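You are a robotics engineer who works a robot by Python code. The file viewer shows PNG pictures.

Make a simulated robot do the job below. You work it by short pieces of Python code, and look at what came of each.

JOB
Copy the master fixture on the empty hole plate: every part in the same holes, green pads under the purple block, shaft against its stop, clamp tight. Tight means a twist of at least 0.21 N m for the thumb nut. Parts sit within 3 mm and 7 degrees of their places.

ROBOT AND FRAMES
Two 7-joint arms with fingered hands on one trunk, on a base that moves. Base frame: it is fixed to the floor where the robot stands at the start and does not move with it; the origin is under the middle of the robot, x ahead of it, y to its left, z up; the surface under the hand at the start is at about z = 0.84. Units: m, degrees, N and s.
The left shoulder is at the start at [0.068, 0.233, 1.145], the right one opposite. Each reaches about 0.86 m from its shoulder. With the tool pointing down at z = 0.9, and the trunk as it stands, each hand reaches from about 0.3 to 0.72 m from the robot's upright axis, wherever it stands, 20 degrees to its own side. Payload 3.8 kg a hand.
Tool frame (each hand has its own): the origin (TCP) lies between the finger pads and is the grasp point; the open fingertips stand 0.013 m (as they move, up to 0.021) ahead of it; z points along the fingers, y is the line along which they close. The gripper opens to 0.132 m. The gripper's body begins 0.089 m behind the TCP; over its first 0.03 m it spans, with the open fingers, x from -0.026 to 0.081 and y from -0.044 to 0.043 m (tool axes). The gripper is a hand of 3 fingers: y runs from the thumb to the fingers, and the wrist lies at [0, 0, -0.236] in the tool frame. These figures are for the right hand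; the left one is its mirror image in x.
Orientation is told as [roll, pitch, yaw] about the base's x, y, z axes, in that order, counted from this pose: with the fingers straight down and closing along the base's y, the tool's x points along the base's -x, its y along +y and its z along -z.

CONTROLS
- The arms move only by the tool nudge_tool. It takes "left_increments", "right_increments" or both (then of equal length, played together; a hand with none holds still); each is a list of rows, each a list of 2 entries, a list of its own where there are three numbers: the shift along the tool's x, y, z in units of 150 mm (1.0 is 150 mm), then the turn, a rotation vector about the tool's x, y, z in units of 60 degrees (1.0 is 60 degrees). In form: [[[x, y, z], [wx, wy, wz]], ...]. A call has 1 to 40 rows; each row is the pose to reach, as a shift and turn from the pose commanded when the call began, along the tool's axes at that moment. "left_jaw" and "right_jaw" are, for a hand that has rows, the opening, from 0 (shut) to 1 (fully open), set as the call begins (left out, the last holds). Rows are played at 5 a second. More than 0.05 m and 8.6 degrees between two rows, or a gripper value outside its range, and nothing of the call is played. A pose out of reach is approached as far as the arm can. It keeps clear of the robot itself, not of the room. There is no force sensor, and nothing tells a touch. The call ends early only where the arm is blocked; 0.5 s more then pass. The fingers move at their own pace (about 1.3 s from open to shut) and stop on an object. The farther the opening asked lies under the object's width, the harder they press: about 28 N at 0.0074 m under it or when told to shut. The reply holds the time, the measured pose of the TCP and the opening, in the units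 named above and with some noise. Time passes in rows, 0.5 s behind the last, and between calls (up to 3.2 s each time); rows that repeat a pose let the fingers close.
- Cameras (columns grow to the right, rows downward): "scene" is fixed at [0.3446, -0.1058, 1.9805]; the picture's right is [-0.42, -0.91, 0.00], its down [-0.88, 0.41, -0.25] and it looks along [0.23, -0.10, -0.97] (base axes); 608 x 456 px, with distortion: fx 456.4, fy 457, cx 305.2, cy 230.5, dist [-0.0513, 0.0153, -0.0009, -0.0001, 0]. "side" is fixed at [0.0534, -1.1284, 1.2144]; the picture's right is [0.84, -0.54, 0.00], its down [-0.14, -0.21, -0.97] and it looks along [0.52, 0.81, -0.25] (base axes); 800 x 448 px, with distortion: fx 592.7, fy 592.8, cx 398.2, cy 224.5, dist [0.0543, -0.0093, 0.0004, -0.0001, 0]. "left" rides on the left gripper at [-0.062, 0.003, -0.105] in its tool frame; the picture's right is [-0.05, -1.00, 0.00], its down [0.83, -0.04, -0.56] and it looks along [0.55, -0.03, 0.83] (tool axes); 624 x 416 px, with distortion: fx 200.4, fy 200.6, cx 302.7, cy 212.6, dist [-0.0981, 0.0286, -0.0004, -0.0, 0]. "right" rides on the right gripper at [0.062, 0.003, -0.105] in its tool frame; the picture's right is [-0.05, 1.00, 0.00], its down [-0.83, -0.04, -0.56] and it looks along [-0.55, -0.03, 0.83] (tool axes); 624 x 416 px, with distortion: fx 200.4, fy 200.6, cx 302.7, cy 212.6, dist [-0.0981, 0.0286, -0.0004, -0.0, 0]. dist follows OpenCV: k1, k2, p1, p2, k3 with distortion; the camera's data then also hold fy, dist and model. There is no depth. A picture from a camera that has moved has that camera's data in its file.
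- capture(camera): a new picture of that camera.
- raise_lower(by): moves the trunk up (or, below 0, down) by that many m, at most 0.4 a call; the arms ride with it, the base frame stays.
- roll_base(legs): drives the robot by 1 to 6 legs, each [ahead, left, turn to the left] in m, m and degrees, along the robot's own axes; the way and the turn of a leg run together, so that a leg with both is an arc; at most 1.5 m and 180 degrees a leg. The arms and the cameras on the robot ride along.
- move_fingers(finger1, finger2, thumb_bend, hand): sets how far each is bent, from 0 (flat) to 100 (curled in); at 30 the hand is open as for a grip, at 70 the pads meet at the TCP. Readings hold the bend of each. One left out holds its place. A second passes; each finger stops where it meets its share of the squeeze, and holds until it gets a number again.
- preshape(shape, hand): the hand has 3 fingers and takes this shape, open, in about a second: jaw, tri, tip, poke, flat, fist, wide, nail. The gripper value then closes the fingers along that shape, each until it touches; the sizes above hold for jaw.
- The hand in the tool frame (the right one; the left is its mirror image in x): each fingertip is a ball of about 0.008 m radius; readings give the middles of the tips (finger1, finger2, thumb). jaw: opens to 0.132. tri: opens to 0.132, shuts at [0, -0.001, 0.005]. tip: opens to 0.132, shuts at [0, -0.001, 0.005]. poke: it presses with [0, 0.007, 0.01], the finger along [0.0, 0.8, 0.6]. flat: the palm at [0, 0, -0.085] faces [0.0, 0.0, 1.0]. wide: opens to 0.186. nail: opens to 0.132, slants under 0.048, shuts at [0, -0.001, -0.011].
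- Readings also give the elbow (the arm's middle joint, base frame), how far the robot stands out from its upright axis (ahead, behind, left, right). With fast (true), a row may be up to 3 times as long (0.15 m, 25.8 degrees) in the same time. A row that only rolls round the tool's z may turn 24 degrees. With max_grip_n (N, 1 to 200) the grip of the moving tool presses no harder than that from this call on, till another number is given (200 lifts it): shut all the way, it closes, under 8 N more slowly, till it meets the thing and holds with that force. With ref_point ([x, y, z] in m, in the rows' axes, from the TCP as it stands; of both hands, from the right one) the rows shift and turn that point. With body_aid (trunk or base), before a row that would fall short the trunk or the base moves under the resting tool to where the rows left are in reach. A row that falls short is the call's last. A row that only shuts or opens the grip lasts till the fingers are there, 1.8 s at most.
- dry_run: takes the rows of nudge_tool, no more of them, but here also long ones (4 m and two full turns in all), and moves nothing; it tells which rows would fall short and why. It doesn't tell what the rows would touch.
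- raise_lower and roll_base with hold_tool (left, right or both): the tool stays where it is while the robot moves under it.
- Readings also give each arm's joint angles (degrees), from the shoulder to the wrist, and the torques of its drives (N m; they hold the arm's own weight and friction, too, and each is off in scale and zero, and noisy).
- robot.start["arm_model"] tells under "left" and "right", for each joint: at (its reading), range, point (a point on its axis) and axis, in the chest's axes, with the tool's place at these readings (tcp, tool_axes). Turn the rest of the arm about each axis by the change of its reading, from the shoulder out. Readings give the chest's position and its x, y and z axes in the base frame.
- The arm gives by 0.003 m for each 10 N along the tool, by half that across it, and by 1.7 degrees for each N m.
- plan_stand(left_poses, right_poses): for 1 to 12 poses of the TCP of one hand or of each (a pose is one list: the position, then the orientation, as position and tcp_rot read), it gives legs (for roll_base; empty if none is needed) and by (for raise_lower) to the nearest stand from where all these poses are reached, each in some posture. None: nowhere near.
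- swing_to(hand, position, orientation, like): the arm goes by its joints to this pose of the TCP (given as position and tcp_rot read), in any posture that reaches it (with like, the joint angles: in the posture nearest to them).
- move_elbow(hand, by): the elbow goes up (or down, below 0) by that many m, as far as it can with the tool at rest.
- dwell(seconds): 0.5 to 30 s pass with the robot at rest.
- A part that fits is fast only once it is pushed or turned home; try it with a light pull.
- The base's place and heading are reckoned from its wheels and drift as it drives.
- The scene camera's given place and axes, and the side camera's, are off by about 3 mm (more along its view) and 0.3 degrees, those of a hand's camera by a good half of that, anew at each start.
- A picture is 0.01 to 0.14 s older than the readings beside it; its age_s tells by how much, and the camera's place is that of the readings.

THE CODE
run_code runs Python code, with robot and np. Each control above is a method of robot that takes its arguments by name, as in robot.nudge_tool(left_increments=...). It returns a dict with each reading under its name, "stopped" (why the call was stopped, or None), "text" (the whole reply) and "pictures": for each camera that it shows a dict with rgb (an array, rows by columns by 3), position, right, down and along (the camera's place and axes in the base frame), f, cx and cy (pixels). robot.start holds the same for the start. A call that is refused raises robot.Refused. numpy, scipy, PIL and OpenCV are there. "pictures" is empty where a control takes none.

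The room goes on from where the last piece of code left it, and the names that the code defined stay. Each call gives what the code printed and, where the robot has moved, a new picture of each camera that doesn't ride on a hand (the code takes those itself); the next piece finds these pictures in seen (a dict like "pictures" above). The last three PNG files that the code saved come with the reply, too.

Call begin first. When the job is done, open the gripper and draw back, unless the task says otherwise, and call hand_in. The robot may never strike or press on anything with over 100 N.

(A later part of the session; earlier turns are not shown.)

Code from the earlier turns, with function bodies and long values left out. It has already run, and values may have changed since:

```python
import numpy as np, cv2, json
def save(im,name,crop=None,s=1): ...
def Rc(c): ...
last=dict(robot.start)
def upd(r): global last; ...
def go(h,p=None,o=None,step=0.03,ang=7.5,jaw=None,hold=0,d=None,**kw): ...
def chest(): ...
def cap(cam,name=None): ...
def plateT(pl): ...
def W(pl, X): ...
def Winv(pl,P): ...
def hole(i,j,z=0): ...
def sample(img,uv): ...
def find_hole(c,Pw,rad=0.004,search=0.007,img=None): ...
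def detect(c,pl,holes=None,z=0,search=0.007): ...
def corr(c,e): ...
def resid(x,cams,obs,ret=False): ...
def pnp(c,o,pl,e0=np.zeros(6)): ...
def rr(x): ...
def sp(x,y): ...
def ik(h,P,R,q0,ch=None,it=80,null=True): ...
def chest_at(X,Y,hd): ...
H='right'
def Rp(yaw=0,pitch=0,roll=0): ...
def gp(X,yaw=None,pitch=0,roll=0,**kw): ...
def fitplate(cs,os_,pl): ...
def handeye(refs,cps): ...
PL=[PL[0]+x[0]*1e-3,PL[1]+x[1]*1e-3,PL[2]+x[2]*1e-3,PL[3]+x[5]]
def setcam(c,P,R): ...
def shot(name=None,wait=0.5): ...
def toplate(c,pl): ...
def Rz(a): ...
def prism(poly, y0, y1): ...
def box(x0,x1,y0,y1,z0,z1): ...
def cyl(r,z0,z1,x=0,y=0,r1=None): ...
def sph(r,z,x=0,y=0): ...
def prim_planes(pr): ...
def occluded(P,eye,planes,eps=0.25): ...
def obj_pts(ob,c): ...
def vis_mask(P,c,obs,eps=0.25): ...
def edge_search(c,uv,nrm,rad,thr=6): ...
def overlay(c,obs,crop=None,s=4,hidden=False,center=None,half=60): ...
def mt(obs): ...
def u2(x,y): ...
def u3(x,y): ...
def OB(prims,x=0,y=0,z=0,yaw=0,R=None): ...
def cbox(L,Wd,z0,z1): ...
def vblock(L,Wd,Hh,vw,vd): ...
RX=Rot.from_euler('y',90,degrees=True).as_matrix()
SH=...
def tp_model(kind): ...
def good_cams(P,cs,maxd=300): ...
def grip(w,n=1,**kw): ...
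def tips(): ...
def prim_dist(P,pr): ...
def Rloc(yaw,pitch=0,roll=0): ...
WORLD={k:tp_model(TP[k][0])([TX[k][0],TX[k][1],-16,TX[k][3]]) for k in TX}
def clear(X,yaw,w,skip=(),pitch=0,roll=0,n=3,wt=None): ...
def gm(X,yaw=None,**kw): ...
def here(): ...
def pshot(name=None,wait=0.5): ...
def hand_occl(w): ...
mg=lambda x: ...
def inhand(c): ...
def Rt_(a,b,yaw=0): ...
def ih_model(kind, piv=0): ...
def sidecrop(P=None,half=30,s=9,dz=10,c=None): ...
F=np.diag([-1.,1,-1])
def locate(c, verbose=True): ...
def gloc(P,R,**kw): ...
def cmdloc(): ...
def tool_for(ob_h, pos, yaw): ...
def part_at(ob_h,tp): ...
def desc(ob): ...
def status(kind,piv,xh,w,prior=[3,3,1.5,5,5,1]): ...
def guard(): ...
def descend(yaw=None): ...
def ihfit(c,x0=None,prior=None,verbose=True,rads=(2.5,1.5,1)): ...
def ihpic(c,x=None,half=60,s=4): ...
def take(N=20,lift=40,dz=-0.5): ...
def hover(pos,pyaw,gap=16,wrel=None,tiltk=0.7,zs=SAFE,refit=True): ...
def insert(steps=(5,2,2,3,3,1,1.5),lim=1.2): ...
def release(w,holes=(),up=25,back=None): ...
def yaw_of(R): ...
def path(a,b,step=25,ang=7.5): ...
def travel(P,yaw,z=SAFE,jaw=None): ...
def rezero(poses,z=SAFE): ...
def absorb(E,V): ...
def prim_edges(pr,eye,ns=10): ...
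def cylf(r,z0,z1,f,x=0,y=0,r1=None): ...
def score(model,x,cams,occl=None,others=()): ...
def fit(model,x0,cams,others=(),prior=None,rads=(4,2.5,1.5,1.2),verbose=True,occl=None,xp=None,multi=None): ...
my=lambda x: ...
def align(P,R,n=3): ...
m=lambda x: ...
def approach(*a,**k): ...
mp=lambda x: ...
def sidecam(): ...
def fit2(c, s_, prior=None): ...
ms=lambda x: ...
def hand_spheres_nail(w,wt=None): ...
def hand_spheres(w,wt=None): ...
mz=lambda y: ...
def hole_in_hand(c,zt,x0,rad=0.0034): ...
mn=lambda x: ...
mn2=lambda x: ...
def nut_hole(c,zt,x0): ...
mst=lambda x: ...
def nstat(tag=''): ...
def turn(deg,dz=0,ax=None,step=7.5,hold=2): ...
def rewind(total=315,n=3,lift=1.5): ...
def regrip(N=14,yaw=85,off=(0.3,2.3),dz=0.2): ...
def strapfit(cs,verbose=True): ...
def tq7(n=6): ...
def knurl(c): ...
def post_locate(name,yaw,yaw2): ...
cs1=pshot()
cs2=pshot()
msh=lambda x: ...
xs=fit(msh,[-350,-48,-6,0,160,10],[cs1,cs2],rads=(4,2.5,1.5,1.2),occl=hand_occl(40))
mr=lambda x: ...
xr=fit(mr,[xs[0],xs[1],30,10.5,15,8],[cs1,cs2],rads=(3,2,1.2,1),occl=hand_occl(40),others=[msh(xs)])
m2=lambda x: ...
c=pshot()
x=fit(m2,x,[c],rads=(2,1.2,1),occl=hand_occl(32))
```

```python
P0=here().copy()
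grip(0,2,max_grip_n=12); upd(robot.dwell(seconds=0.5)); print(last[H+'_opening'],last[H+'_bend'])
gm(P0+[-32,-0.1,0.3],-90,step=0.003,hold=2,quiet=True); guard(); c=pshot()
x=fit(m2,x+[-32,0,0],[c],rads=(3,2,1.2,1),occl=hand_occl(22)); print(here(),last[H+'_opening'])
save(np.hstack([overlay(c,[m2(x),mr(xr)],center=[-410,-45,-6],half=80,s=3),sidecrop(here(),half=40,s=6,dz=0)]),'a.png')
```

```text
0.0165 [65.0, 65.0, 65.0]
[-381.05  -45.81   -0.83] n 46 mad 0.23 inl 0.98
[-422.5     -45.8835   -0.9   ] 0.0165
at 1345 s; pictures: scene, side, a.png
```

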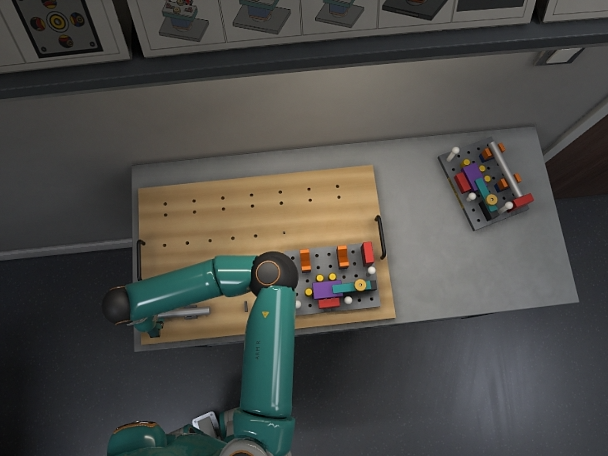

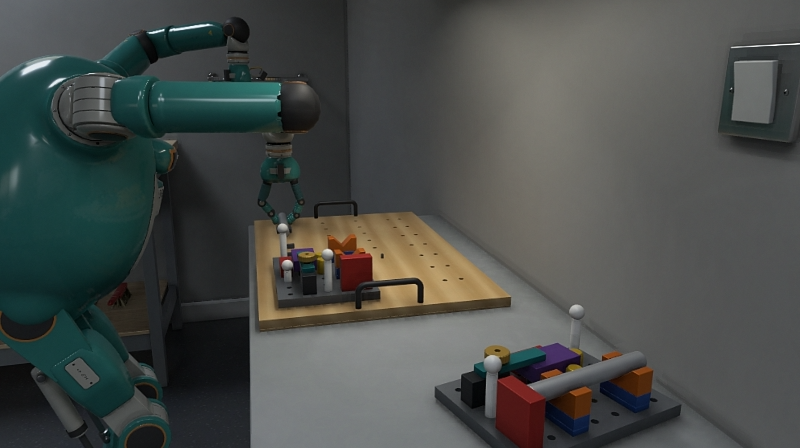

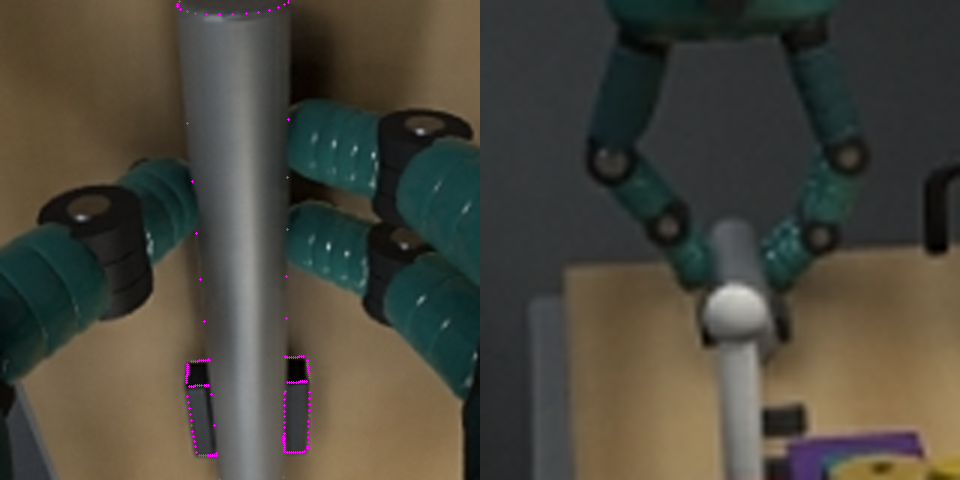

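```python
grip(0.031,5); gm([-390.2,-46.0,-1.2],-90,step=0.005,hold=2,quiet=True); guard(); c=pshot()
x=fit(m2,x,[c],rads=(3,2,1.2,1),occl=hand_occl(32)); print(here(),last[H+'_opening'])
save(overlay(c,[m2(x),mr(xr)],crop=(150,0,470,330),s=3),'a.png')
```

```text
[-380.98  -45.13   -0.84] n 44 mad 0.16 inl 0.93
[-390.2  -46.    -1.2] 0.0312
at 1350 s; pictures: scene, side, a.png
```

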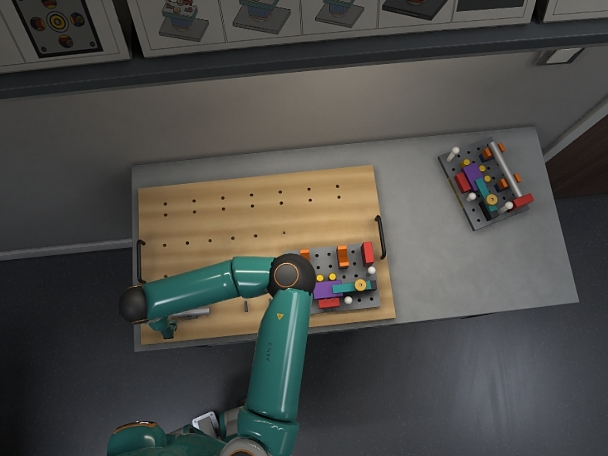

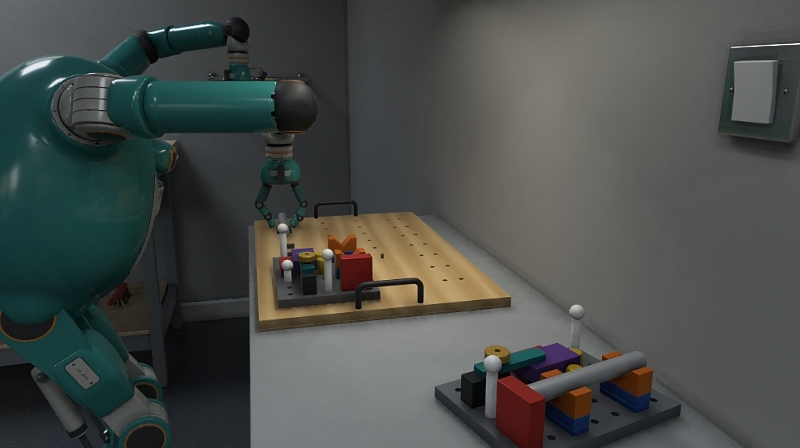

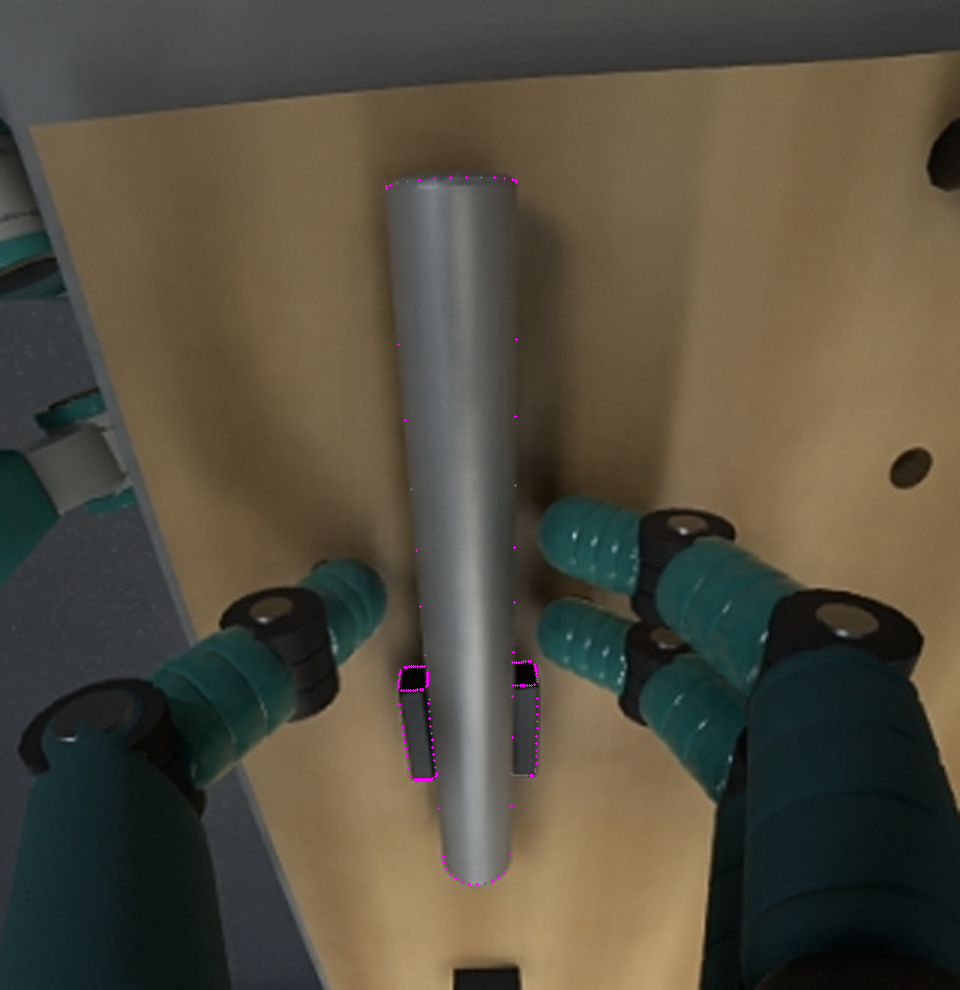

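```python
gm([-390.2,-45.6,-1.4],-90,hold=1,quiet=True)
grip(0,2,max_grip_n=22); upd(robot.dwell(seconds=0.5)); print(last[H+'_opening'],last[H+'_bend'])
msih=lambda x:([cyl(9.85,-79.7,79.7)],np.array(x[:3]),Rz(x[4])@Rt_(0,x[3])@RX)
xh=np.array([9.2,0.3,-5.5,0,0])
def shfit(c,x0,w=22,prior=[3,3,3,3,3]): return fit(msih,x0,[inhand(c)],rads=(2.2,1.5,1),occl=hand_occl(w),prior=prior)
c=pshot(); xh=shfit(c,xh); ims=[overlay(inhand(c),[msih(xh)],crop=(200,20,420,330),s=2)]
for dz in (6,12):
    go(H,d=[0,0,dz*1e-3],step=0.002,hold=2,quiet=True); guard(); c=pshot(); xh=shfit(c,xh); print(last[H+'_opening']); ims.append(overlay(inhand(c),[msih(xh)],crop=(200,20,420,330),s=2))
save(np.hstack(ims),'a.png')
```

```text
0.0156 [67.0, 66.0, 65.0]
[ 9.03 -0.47 -6.31 -0.9   0.66] n 37 mad 0.14 inl 0.84
[ 9.22 -0.61 -4.6   1.4   0.78] n 46 mad 0.23 inl 0.89
0.0156
[ 9.34 -0.62 -3.89  2.01  0.79] n 44 mad 0.13 inl 0.95
0.0156
at 1356 s; pictures: scene, side, a.png
```

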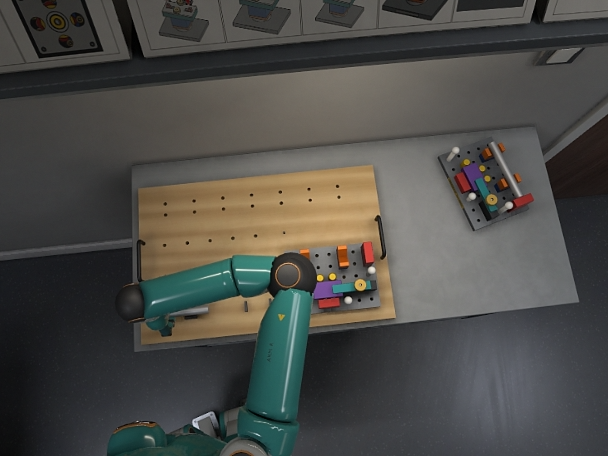

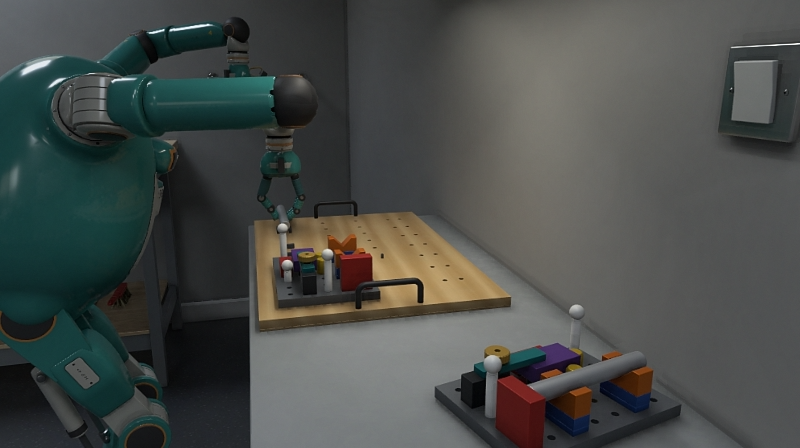

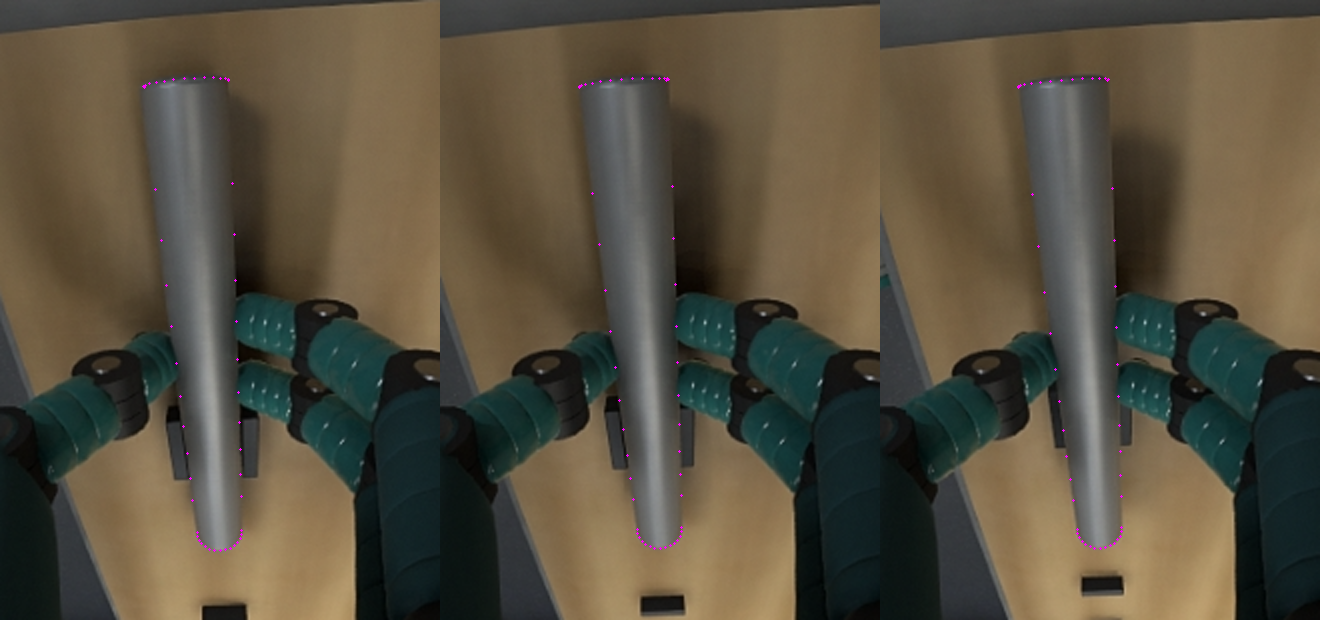

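```python
WORLD.pop('shaft')
print(clear([-15,45,49.5],-90,32,n=4),clear([-8,45,49.5],-90,32,n=4))
h=here().copy(); gm([h[0],h[1],120],-90,step=0.012,quiet=True); guard(); c=pshot(); xh=shfit(c,xh); print(last[H+'_opening'])
gm([-15,45.3,120],-90.6,step=0.02,hold=1,quiet=True); guard(); c=pshot(); xh=shfit(c,xh); print(last[H+'_opening'])
gm([-15,45.3,78],-90.6,step=0.008,hold=1,quiet=True); guard(); c=locate(pshot()); xh=shfit(c,xh); print(last[H+'_opening'])
ob=part_at(msih(xh),c['tp']); print('ends',ob[1]+ob[2]@[0,0,79.7],ob[1]-ob[2]@[0,0,79.7])
s_=sidecam()
save(np.hstack([overlay(c,[ob],crop=(180,10,440,330),s=2),overlay(s_,[ob],center=[0,45,55],half=40,s=8)]),'a.png')
```

```text
[(13.7, 'orangeL'), (13.7, 'orangeR'), (16.6, 'y1'), (16.6, 'y2')] [(6.8, 'orangeR'), (14.6, 'y1'), (19.9, 'y2'), (20.7, 'orangeL')]
[ 8.87 -0.59 -3.89  1.67  0.79] n 47 mad 0.10 inl 0.94
0.0156
[ 9.27 -0.77 -4.19  1.47  0.29] n 43 mad 0.17 inl 0.91
0.0157
locate n 4 mad 0.03 true [-15.15  44.99  77.76] true-cmd [-0.15 -0.31 -0.24] [ 0.13 -0.05  0.04]
[ 9.29 -0.67 -3.66  1.63  0.33] n 45 mad 0.19 inl 0.84
0.0157
ends [73.8065 43.9204 71.9075] [-85.5317  44.5486  76.3015]
at 1366 s; pictures: scene, side, a.png
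```

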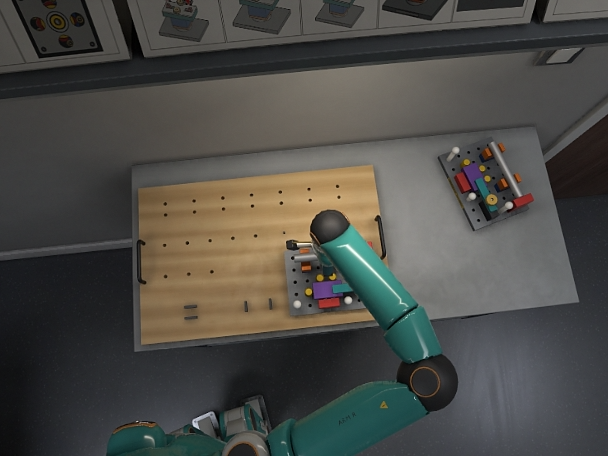

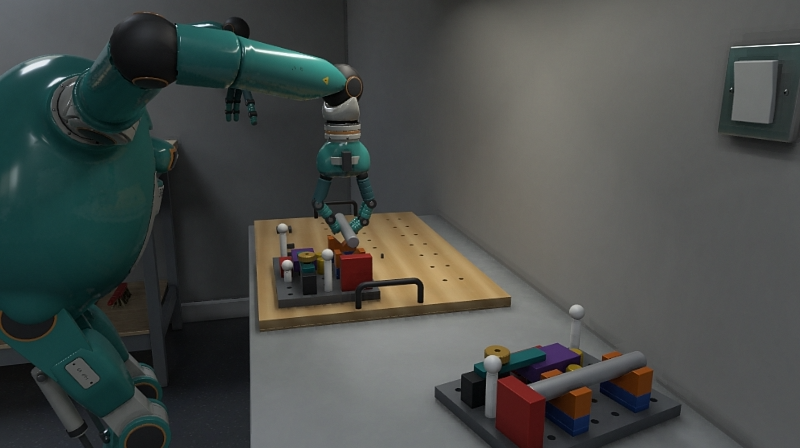

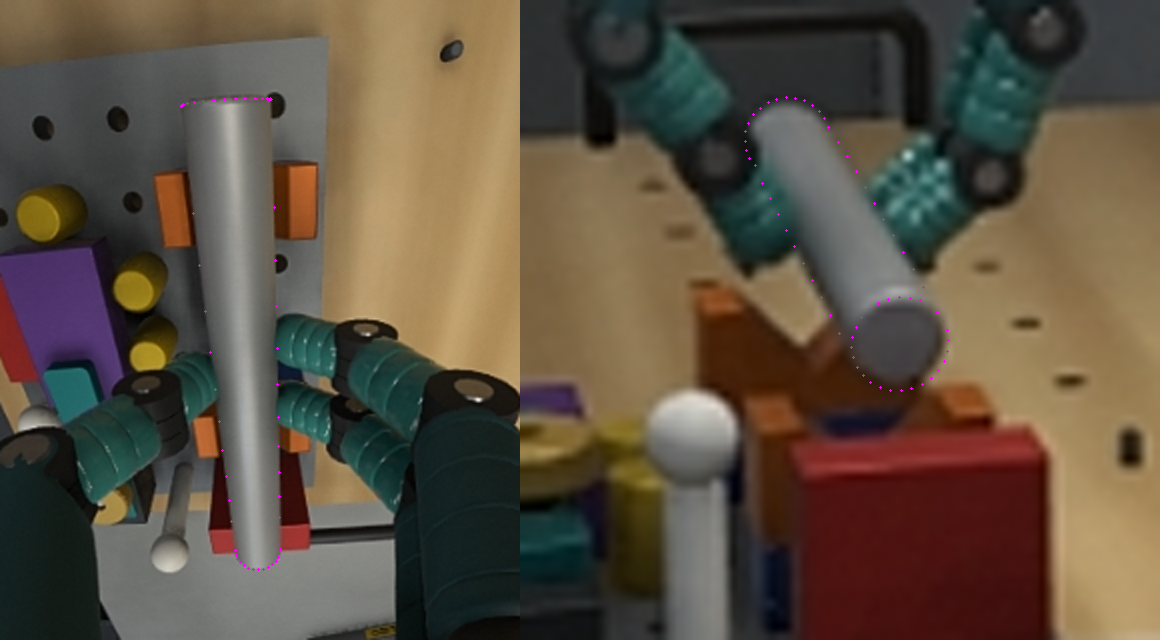

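```python
def shfit2(c,s_,x0,w=22):
    P,R=c['tp']; Rg=R@F; s2=dict(s_); s2['position']=Rg.T@(s_['position']-P*1e-3); s2['right'],s2['down'],s2['along']=(Rg.T@Rc(s_)).T; s2['tp']=(np.zeros(3),F)
    return fit(msih,x0,[inhand(c),s2],rads=(2,1.5,1),occl=hand_occl(w),prior=[3,3,3,3,3])
xh=shfit2(c,s_,xh); ob=part_at(msih(xh),c['tp']); print('ends',ob[1]+ob[2]@[0,0,79.7],ob[1]-ob[2]@[0,0,79.7])
for z in (62,54,51,49.5,48.5):
    gm([-15,45.5,z],-90.4,step=0.004 if z>53 else 0.001,hold=2,quiet=True); c=locate(pshot(wait=0),False); x_=fit(msih,xh,[inhand(c)],rads=(2,1.2,1),occl=hand_occl(22),prior=[2,2,0.7,1,2],verbose=False)
    ob=part_at(msih(x_),c['tp']); print(z,'defl',(c['tp'][0]-c.get('tpc',c['tp'])[0]).round(2),'meas',(Winv(PL,np.array(last[H+'_position']))*1000).round(1) if H+'_position' in last else '',x_.round(2),'ends',(ob[1]+ob[2]@[0,0,79.7]).round(1),(ob[1]-ob[2]@[0,0,79.7]).round(1))
s_=sidecam()
save(np.hstack([overlay(c,[ob],crop=(180,10,440,330),s=2),overlay(s_,[ob],center=[0,45,45],half=40,s=8)]),'a.png')
```

```text
[ 9.23 -0.76 -4.73  1.11  0.31] n 94 mad 0.22 inl 0.93
ends [73.7653 43.8143 71.5544] [-85.6056  44.4932  74.5234]
62 defl [-0.42 -0.3  -0.32] meas [-14.8  46.   61.6] [ 9.22 -0.68 -4.32  1.18  0.37] ends [73.5 44.3 55.7] [-85.9  44.6  59. ]
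54 defl [-0.44  0.06 -0.43] meas [-15.7  47.1  53.5] [ 9.21 -0.7  -4.33  1.1   0.35] ends [73.5 44.4 47.8] [-85.9  45.1  50.7]
51 defl [-0.39 -0.55 -0.71] meas [-15.1  44.9  51. ] [ 9.2  -0.71 -4.35  1.01  0.37] ends [73.5 43.8 44.6] [-85.9  44.5  47.3]
49.5 defl [-0.26 -0.49 -0.6 ] meas [-13.6  45.9  48.9] [ 9.23 -0.7  -4.31  0.9   0.36] ends [73.7 43.8 43.4] [-85.7  44.6  45.8]
48.5 defl [-0.32 -0.39  0.  ] meas [-13.6  45.9  48.4] [ 9.2  -0.69 -4.3   0.66  0.41] ends [73.6 44.  43.4] [-85.8  44.6  45. ]
at 1371 s; pictures: scene, side, a.png
```

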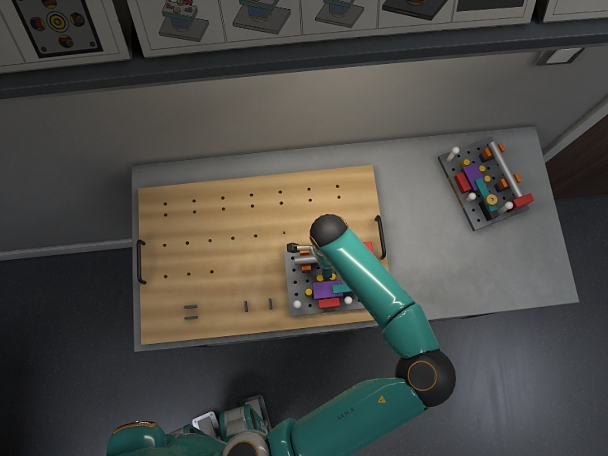

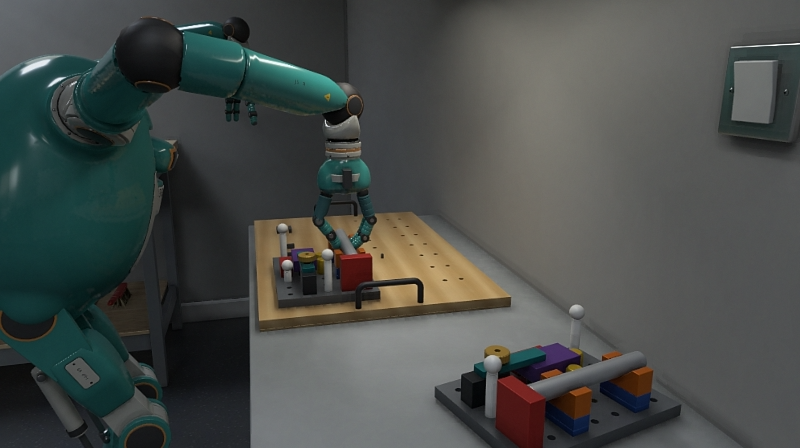

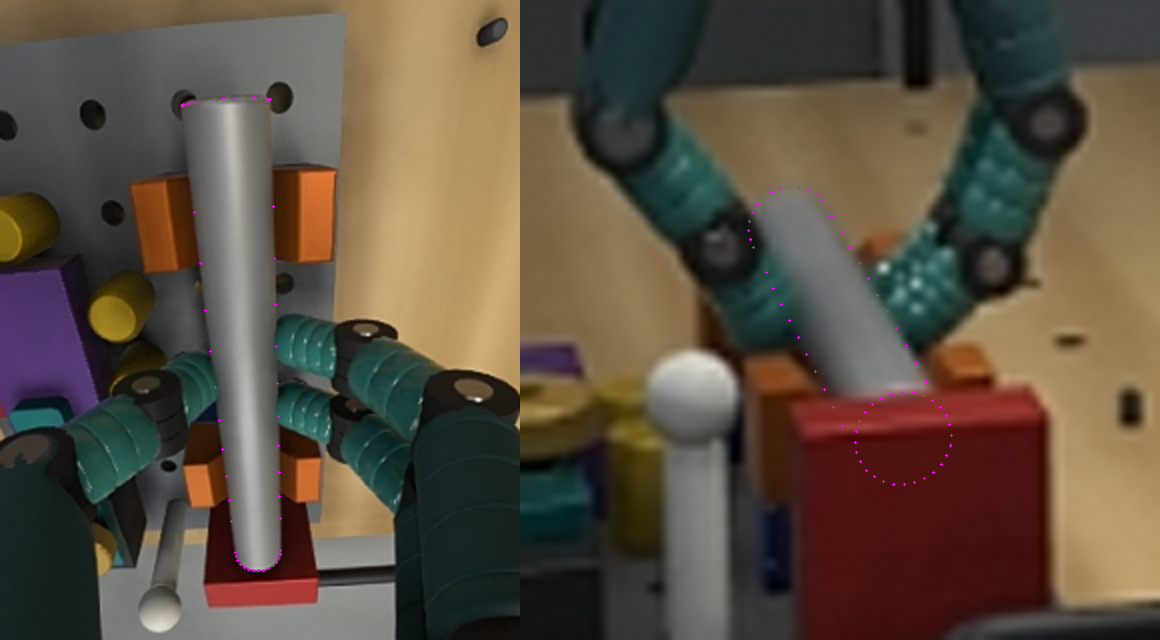

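```python
gm([-15,45.6,48.2],-90.4,step=0.001,hold=1,quiet=True); grip(0.026,5)
mv=lambda x:OB([cyl(9.85,-79.7,79.7)],x[0],x[1],44.1,R=Rz(x[2])@RX)
c=locate(pshot()); xv=fit(mv,[-6,44.5,0],[c],rads=(2,1.2,1),occl=hand_occl(27))
grip(0,3,max_grip_n=6); upd(robot.dwell(seconds=0.6)); print(last[H+'_opening'],last[H+'_bend'])
for X in (-15,-12,-10.5,-9.5,-8.5):
    gm([X,45.6,48.2],-90.4,step=0.001,hold=2,quiet=True); c=locate(pshot(wait=0),False)
    xv=fit(mv,[X+9,xv[1],xv[2]],[c],rads=(2,1.2,1),occl=hand_occl(22),verbose=False)
    print(X,'tcp',c['tp'][0].round(2),'shaft',xv.round(2),'end %.2f'%(xv[0]+79.7))
save(overlay(c,[mv(xv)],crop=(220,20,420,330),s=3),'a.png')
```

```text
locate n 7 mad 0.04 true [-15.35  45.19  48.37] true-cmd [-0.35 -0.41  0.17] [ 0.15 -0.19 -0.21]
[-6.16 44.4  -0.09] n 46 mad 0.16 inl 0.98
0.017 [65.0, 65.0, 65.0]
-15 tcp [-15.29  45.28  48.24] shaft [-6.12 45.25 -0.21] end 73.58
-12 tcp [-12.06  45.83  47.69] shaft [-2.91 45.83 -0.2 ] end 76.79
-10.5 tcp [-11.02  45.55  47.87] shaft [-1.99 45.69 -0.12] end 77.71
-9.5 tcp [-9.9  45.44 47.73] shaft [-0.73 45.65 -0.18] end 78.97
-8.5 tcp [-8.87 45.41 47.79] shaft [ 0.21 45.64 -0.15] end 79.91
at 1380 s; pictures: scene, side, a.png
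```

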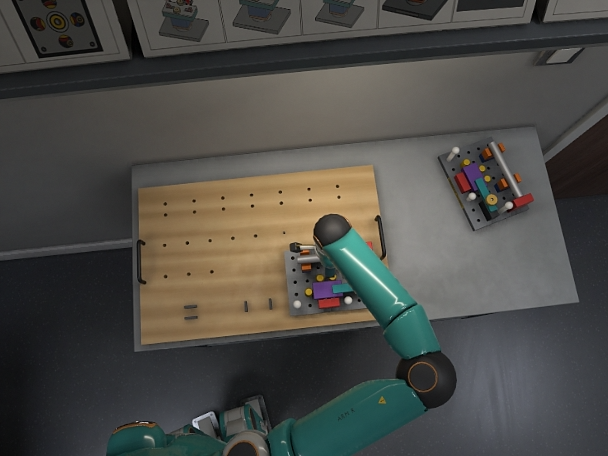

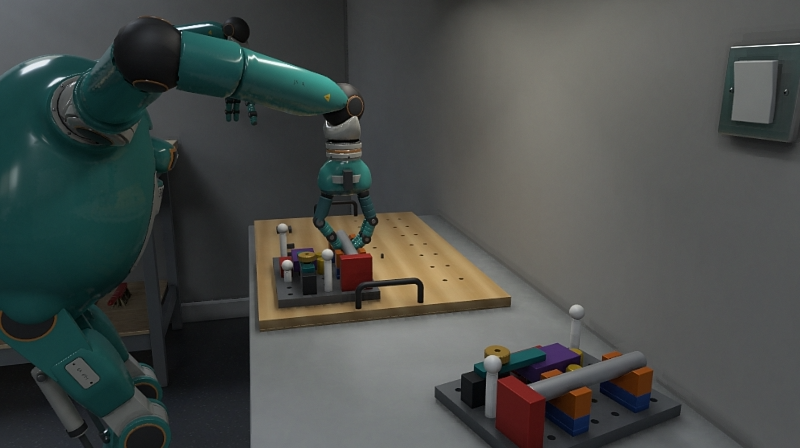

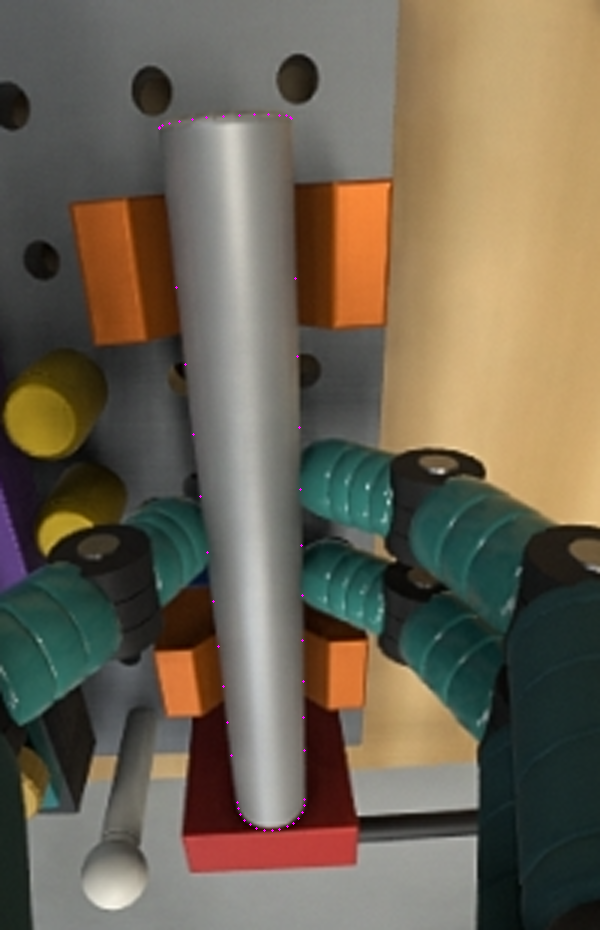

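```python
mrd=lambda x:OB(SH['redtall'],x[0],x[1],0,x[2])
for X in (-8.5,-7.9,-7.3,-6.7):
    gm([X,45.2,48.2],-90.4,step=0.001,hold=2,quiet=True); c=locate(pshot(wait=0),False)
    xv=fit(mv,[xv[0]+0.3,xv[1],xv[2]],[c],rads=(2,1.2,1),occl=hand_occl(22),verbose=False)
    xd=fit(mrd,[90,45,90],[c],rads=(2,1.2,1),occl=hand_occl(22),others=[mv(xv),WORLD['orangeR']],verbose=False)
    print(X,'tcp',c['tp'][0].round(2),'shaft',xv.round(2),'end %.2f'%(xv[0]+79.7),'stop',xd.round(2))
save(overlay(c,[mv(xv),mrd(xd)],crop=(260,220,360,330),s=8),'a.png')
```

```text
-8.5 tcp [-8.61 45.59 48.  ] shaft [ 0.46 45.46 -0.09] end 80.16 stop [89.31 44.82 91.12]
-7.9 tcp [-8.29 45.44 48.2 ] shaft [ 0.7  45.17 -0.12] end 80.40 stop [90.25 44.68 90.8 ]
-7.3 tcp [-7.9  45.48 48.02] shaft [ 1.13 45.19 -0.08] end 80.83 stop [90.43 44.84 91.01]
-6.7 tcp [-7.02 45.41 48.01] shaft [ 2.02 45.09 -0.09] end 81.72 stop [91.64 44.75 90.89]
at 1383 s; pictures: scene, side, a.png
```

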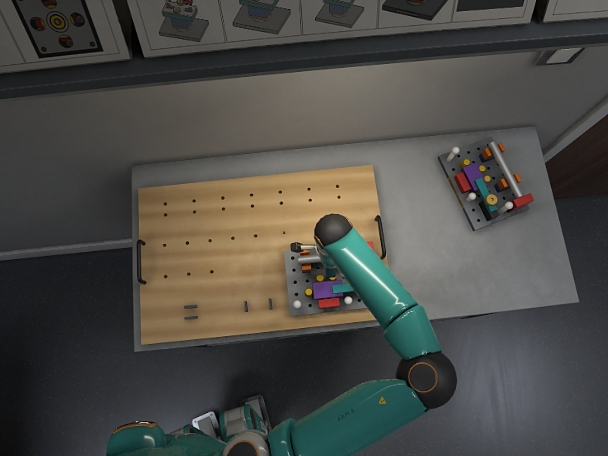

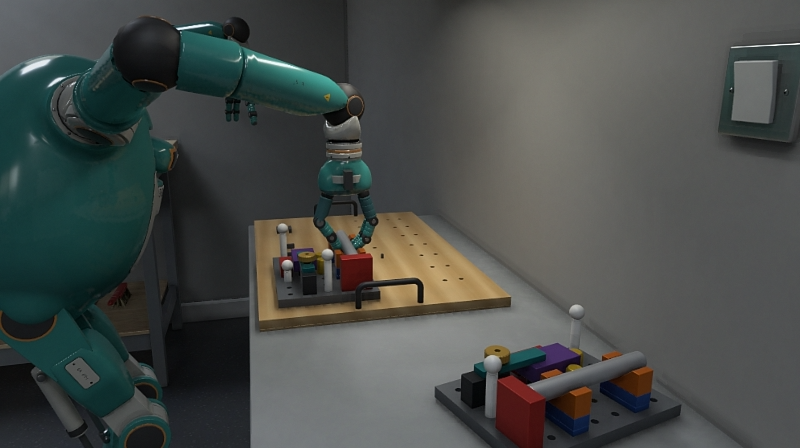

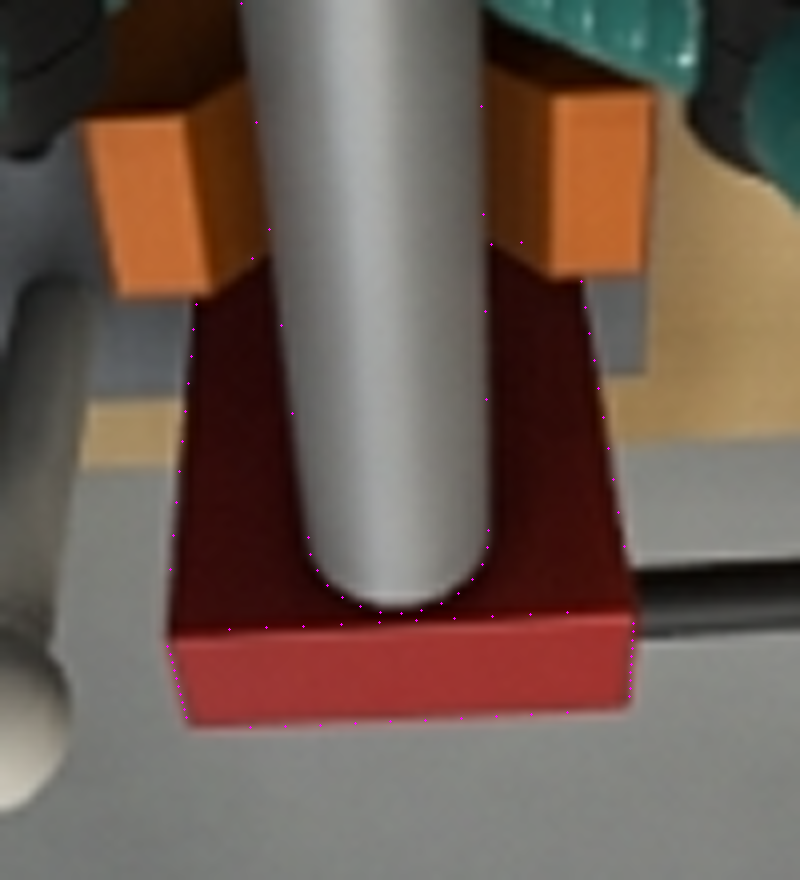

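```python
for X in (-7.3,-7.8,-8.2):
    gm([X,45.2,48.2],-90.4,step=0.001,hold=3,quiet=True); c=locate(pshot(wait=0),False)
    xv=fit(mv,[xv[0]-0.4,xv[1],xv[2]],[c],rads=(2,1.2,1),occl=hand_occl(22),verbose=False)
    xd=fit(mrd,xd,[c],rads=(2,1.2,1),occl=hand_occl(22),others=[mv(xv),WORLD['orangeR']],verbose=False)
    print(X,'tcp',c['tp'][0].round(2),'shaft',xv.round(2),'end %.2f'%(xv[0]+79.7),'stop',xd.round(2))
save(overlay(c,[mv(xv),mrd(xd)],crop=(260,220,360,330),s=8),'a.png')
```

```text
-7.3 tcp [-6.86 45.07 47.72] shaft [ 2.23 45.26 -0.13] end 81.93 stop [91.7  44.73 90.52]
-7.8 tcp [-7.7  45.12 47.62] shaft [ 1.54 45.31 -0.08] end 81.24 stop [90.45 44.84 90.89]
-8.2 tcp [-8.2  45.24 48.04] shaft [ 0.9  45.42 -0.06] end 80.60 stop [91.   44.85 90.9 ]
at 1386 s; pictures: scene, side, a.png
```

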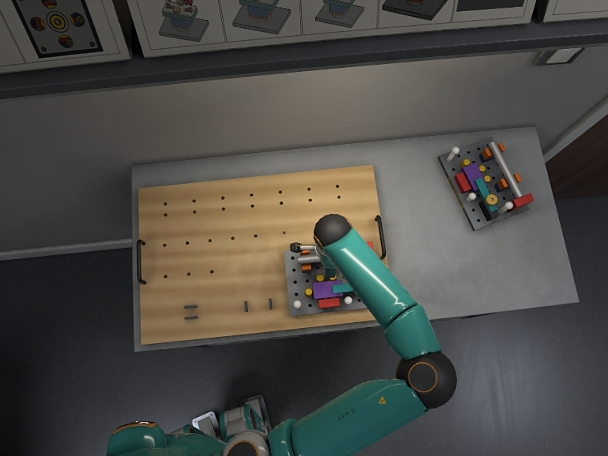

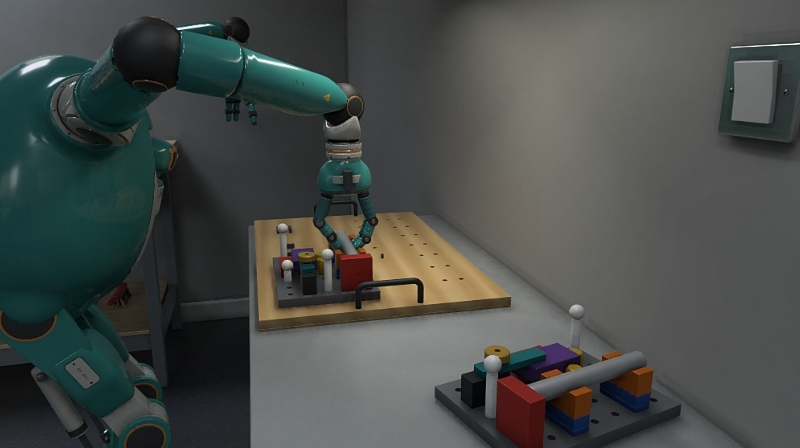

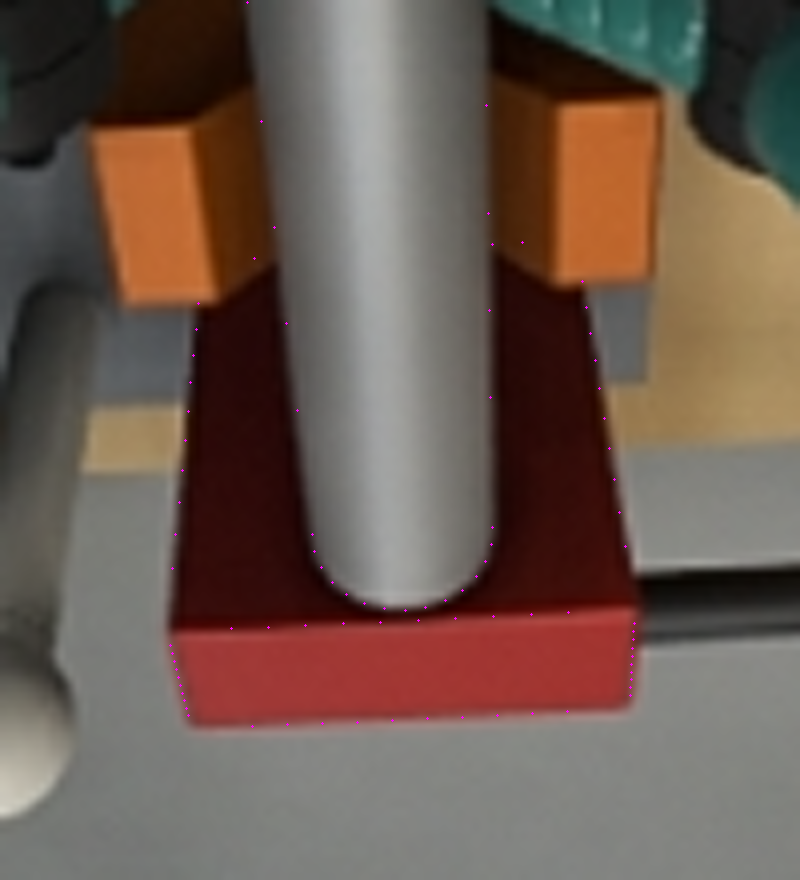

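```python
grip(0.027,6); print(last[H+'_opening'])
go(H,d=[0,0,0.035],step=0.005,hold=1,quiet=True); guard(); c=locate(pshot())
xv=fit(mv,xv,[c],rads=(2,1.2,1),occl=hand_occl(27)); WORLD['shaft']=mv(xv)
go(H,d=[0,0,0.035],quiet=True)
travel([80,107,95],0,z=120,jaw=60/132); guard(); print(clear(here(),0,63)); c1=locate(pshot())
xv1=fit(mv,xv,[c1],rads=(2,1.2,1),occl=hand_occl(60)); xd=fit(mrd,[90,45,90],[c1],rads=(2,1.2,1),occl=hand_occl(60),others=[mv(xv),WORLD['orangeR']])
save(np.hstack([overlay(c1,[],crop=(230,20,430,220),s=4),overlay(c1,[],center=[80,45,50],half=40,s=10)]),'a.png')
```

```text
0.0267
locate n 6 mad 0.03 true [-8.18 44.39 82.73] true-cmd [ 0.02 -0.81 -0.47] [ 0.17 -0.01 -0.2 ]
[ 0.97 45.21 -0.08] n 44 mad 0.19 inl 0.80
[(43.0, 'orangeR'), (47.5, 'redtall'), (50.3, 'shaft')]
few holes 2
[ 1.75 45.51  0.15] n 54 mad 0.18 inl 0.91
[90.3  45.06 90.89] n 43 mad 0.17 inl 0.91
at 1396 s; pictures: scene, side, a.png
```

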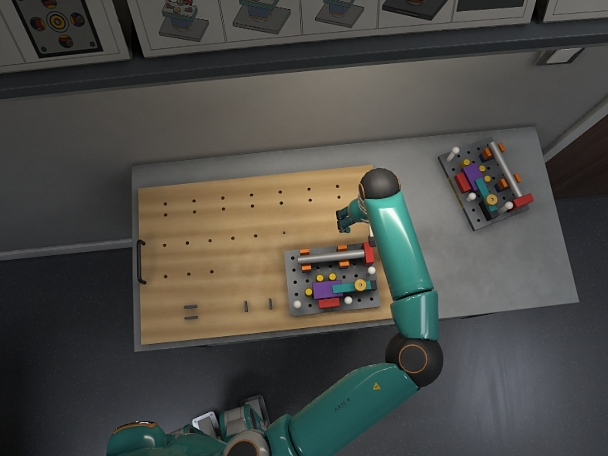

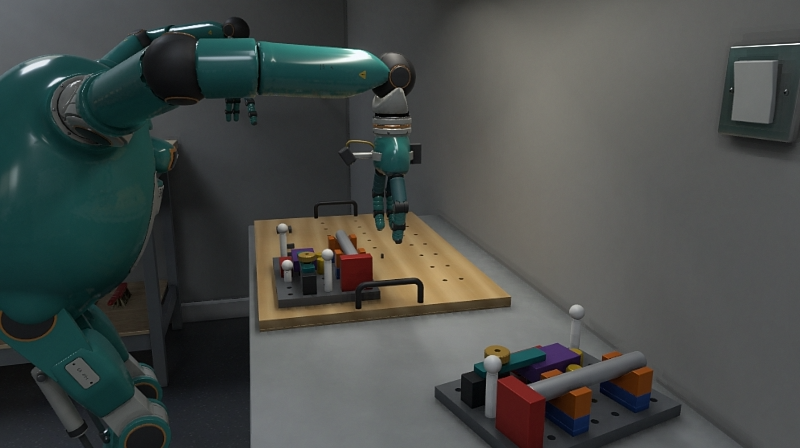

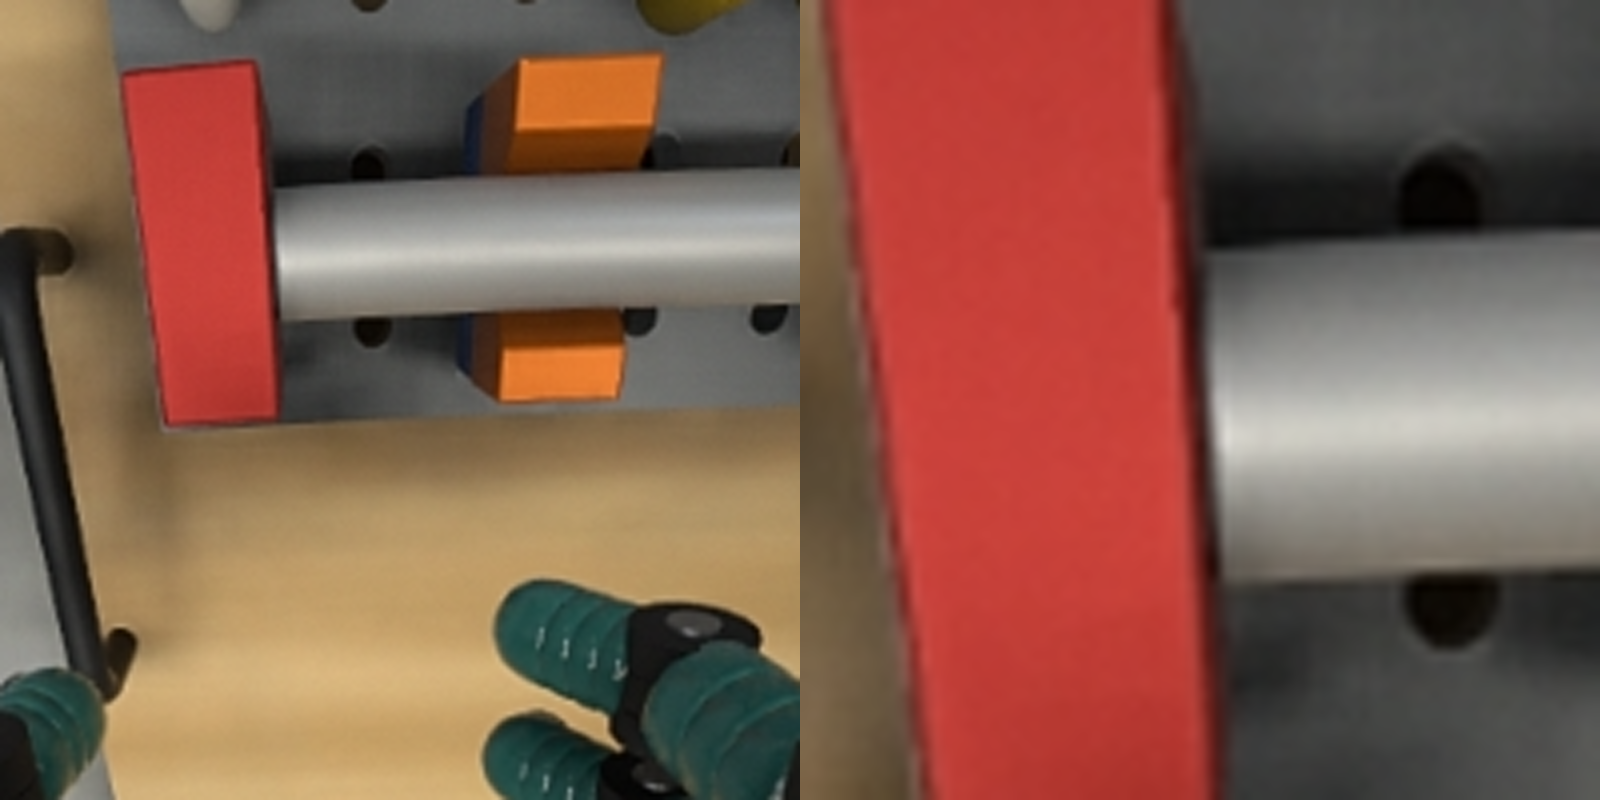

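```python
gm([83.2,125,55],0,step=0.015,hold=1,quiet=True); print(clear(here(),0,63)); guard(); c2=pshot(); print(c2['position']*1000)
a=overlay(c2,[],center=[80,45,50],half=40,s=10)
gm([83.2,125,120],0,step=0.02,quiet=True)
SV=[]
for P,yaw in (([0,30,120],0),([-20,0,120],-90),([0,-40,120],-180),([30,0,120],-135),([-40,0,120],-45),([40,10,120],60)):
    travel(P,yaw,z=120,jaw=0.9); guard(); SV.append(locate(pshot()))
save(a,'a.png')
save(np.vstack([np.hstack([overlay(c,[],center=[0,0,20],half=130,s=2) for c in SV[i:i+3]]) for i in (0,3)]),'b.png')
```

```text
[(22.9, 'handleR'), (35.3, 'orangeR'), (45.2, 'blueL')]
[ 80.3925  63.7997 159.5189]
locate n 9 mad 0.04 true [ -0.75  29.59 120.23] true-cmd [-0.75 -0.41  0.23] [-0.08 -0.14 -0.13]
locate n 10 mad 0.03 true [-19.74  -0.06 120.18] true-cmd [ 0.26 -0.06  0.18] [-0.11 -0.25  0.06]
locate n 8 mad 0.03 true [  0.37 -40.9  119.65] true-cmd [ 0.37 -0.9  -0.35] [ 0.24 -0.12  0.17]
locate n 6 mad 0.02 true [ 30.19  -0.18 120.64] true-cmd [ 0.19 -0.18  0.64] [ 0.11 -0.09 -0.02]
locate n 9 mad 0.06 true [-40.19   0.29 120.07] true-cmd [-0.19  0.29  0.07] [-0.1  -0.24 -0.11]
locate n 8 mad 0.04 true [ 39.36   8.37 120.46] true-cmd [-0.64 -1.63  0.46] [0.24 0.12 0.04]
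at 1419 s; pictures: scene, side, a.png, b.png
```

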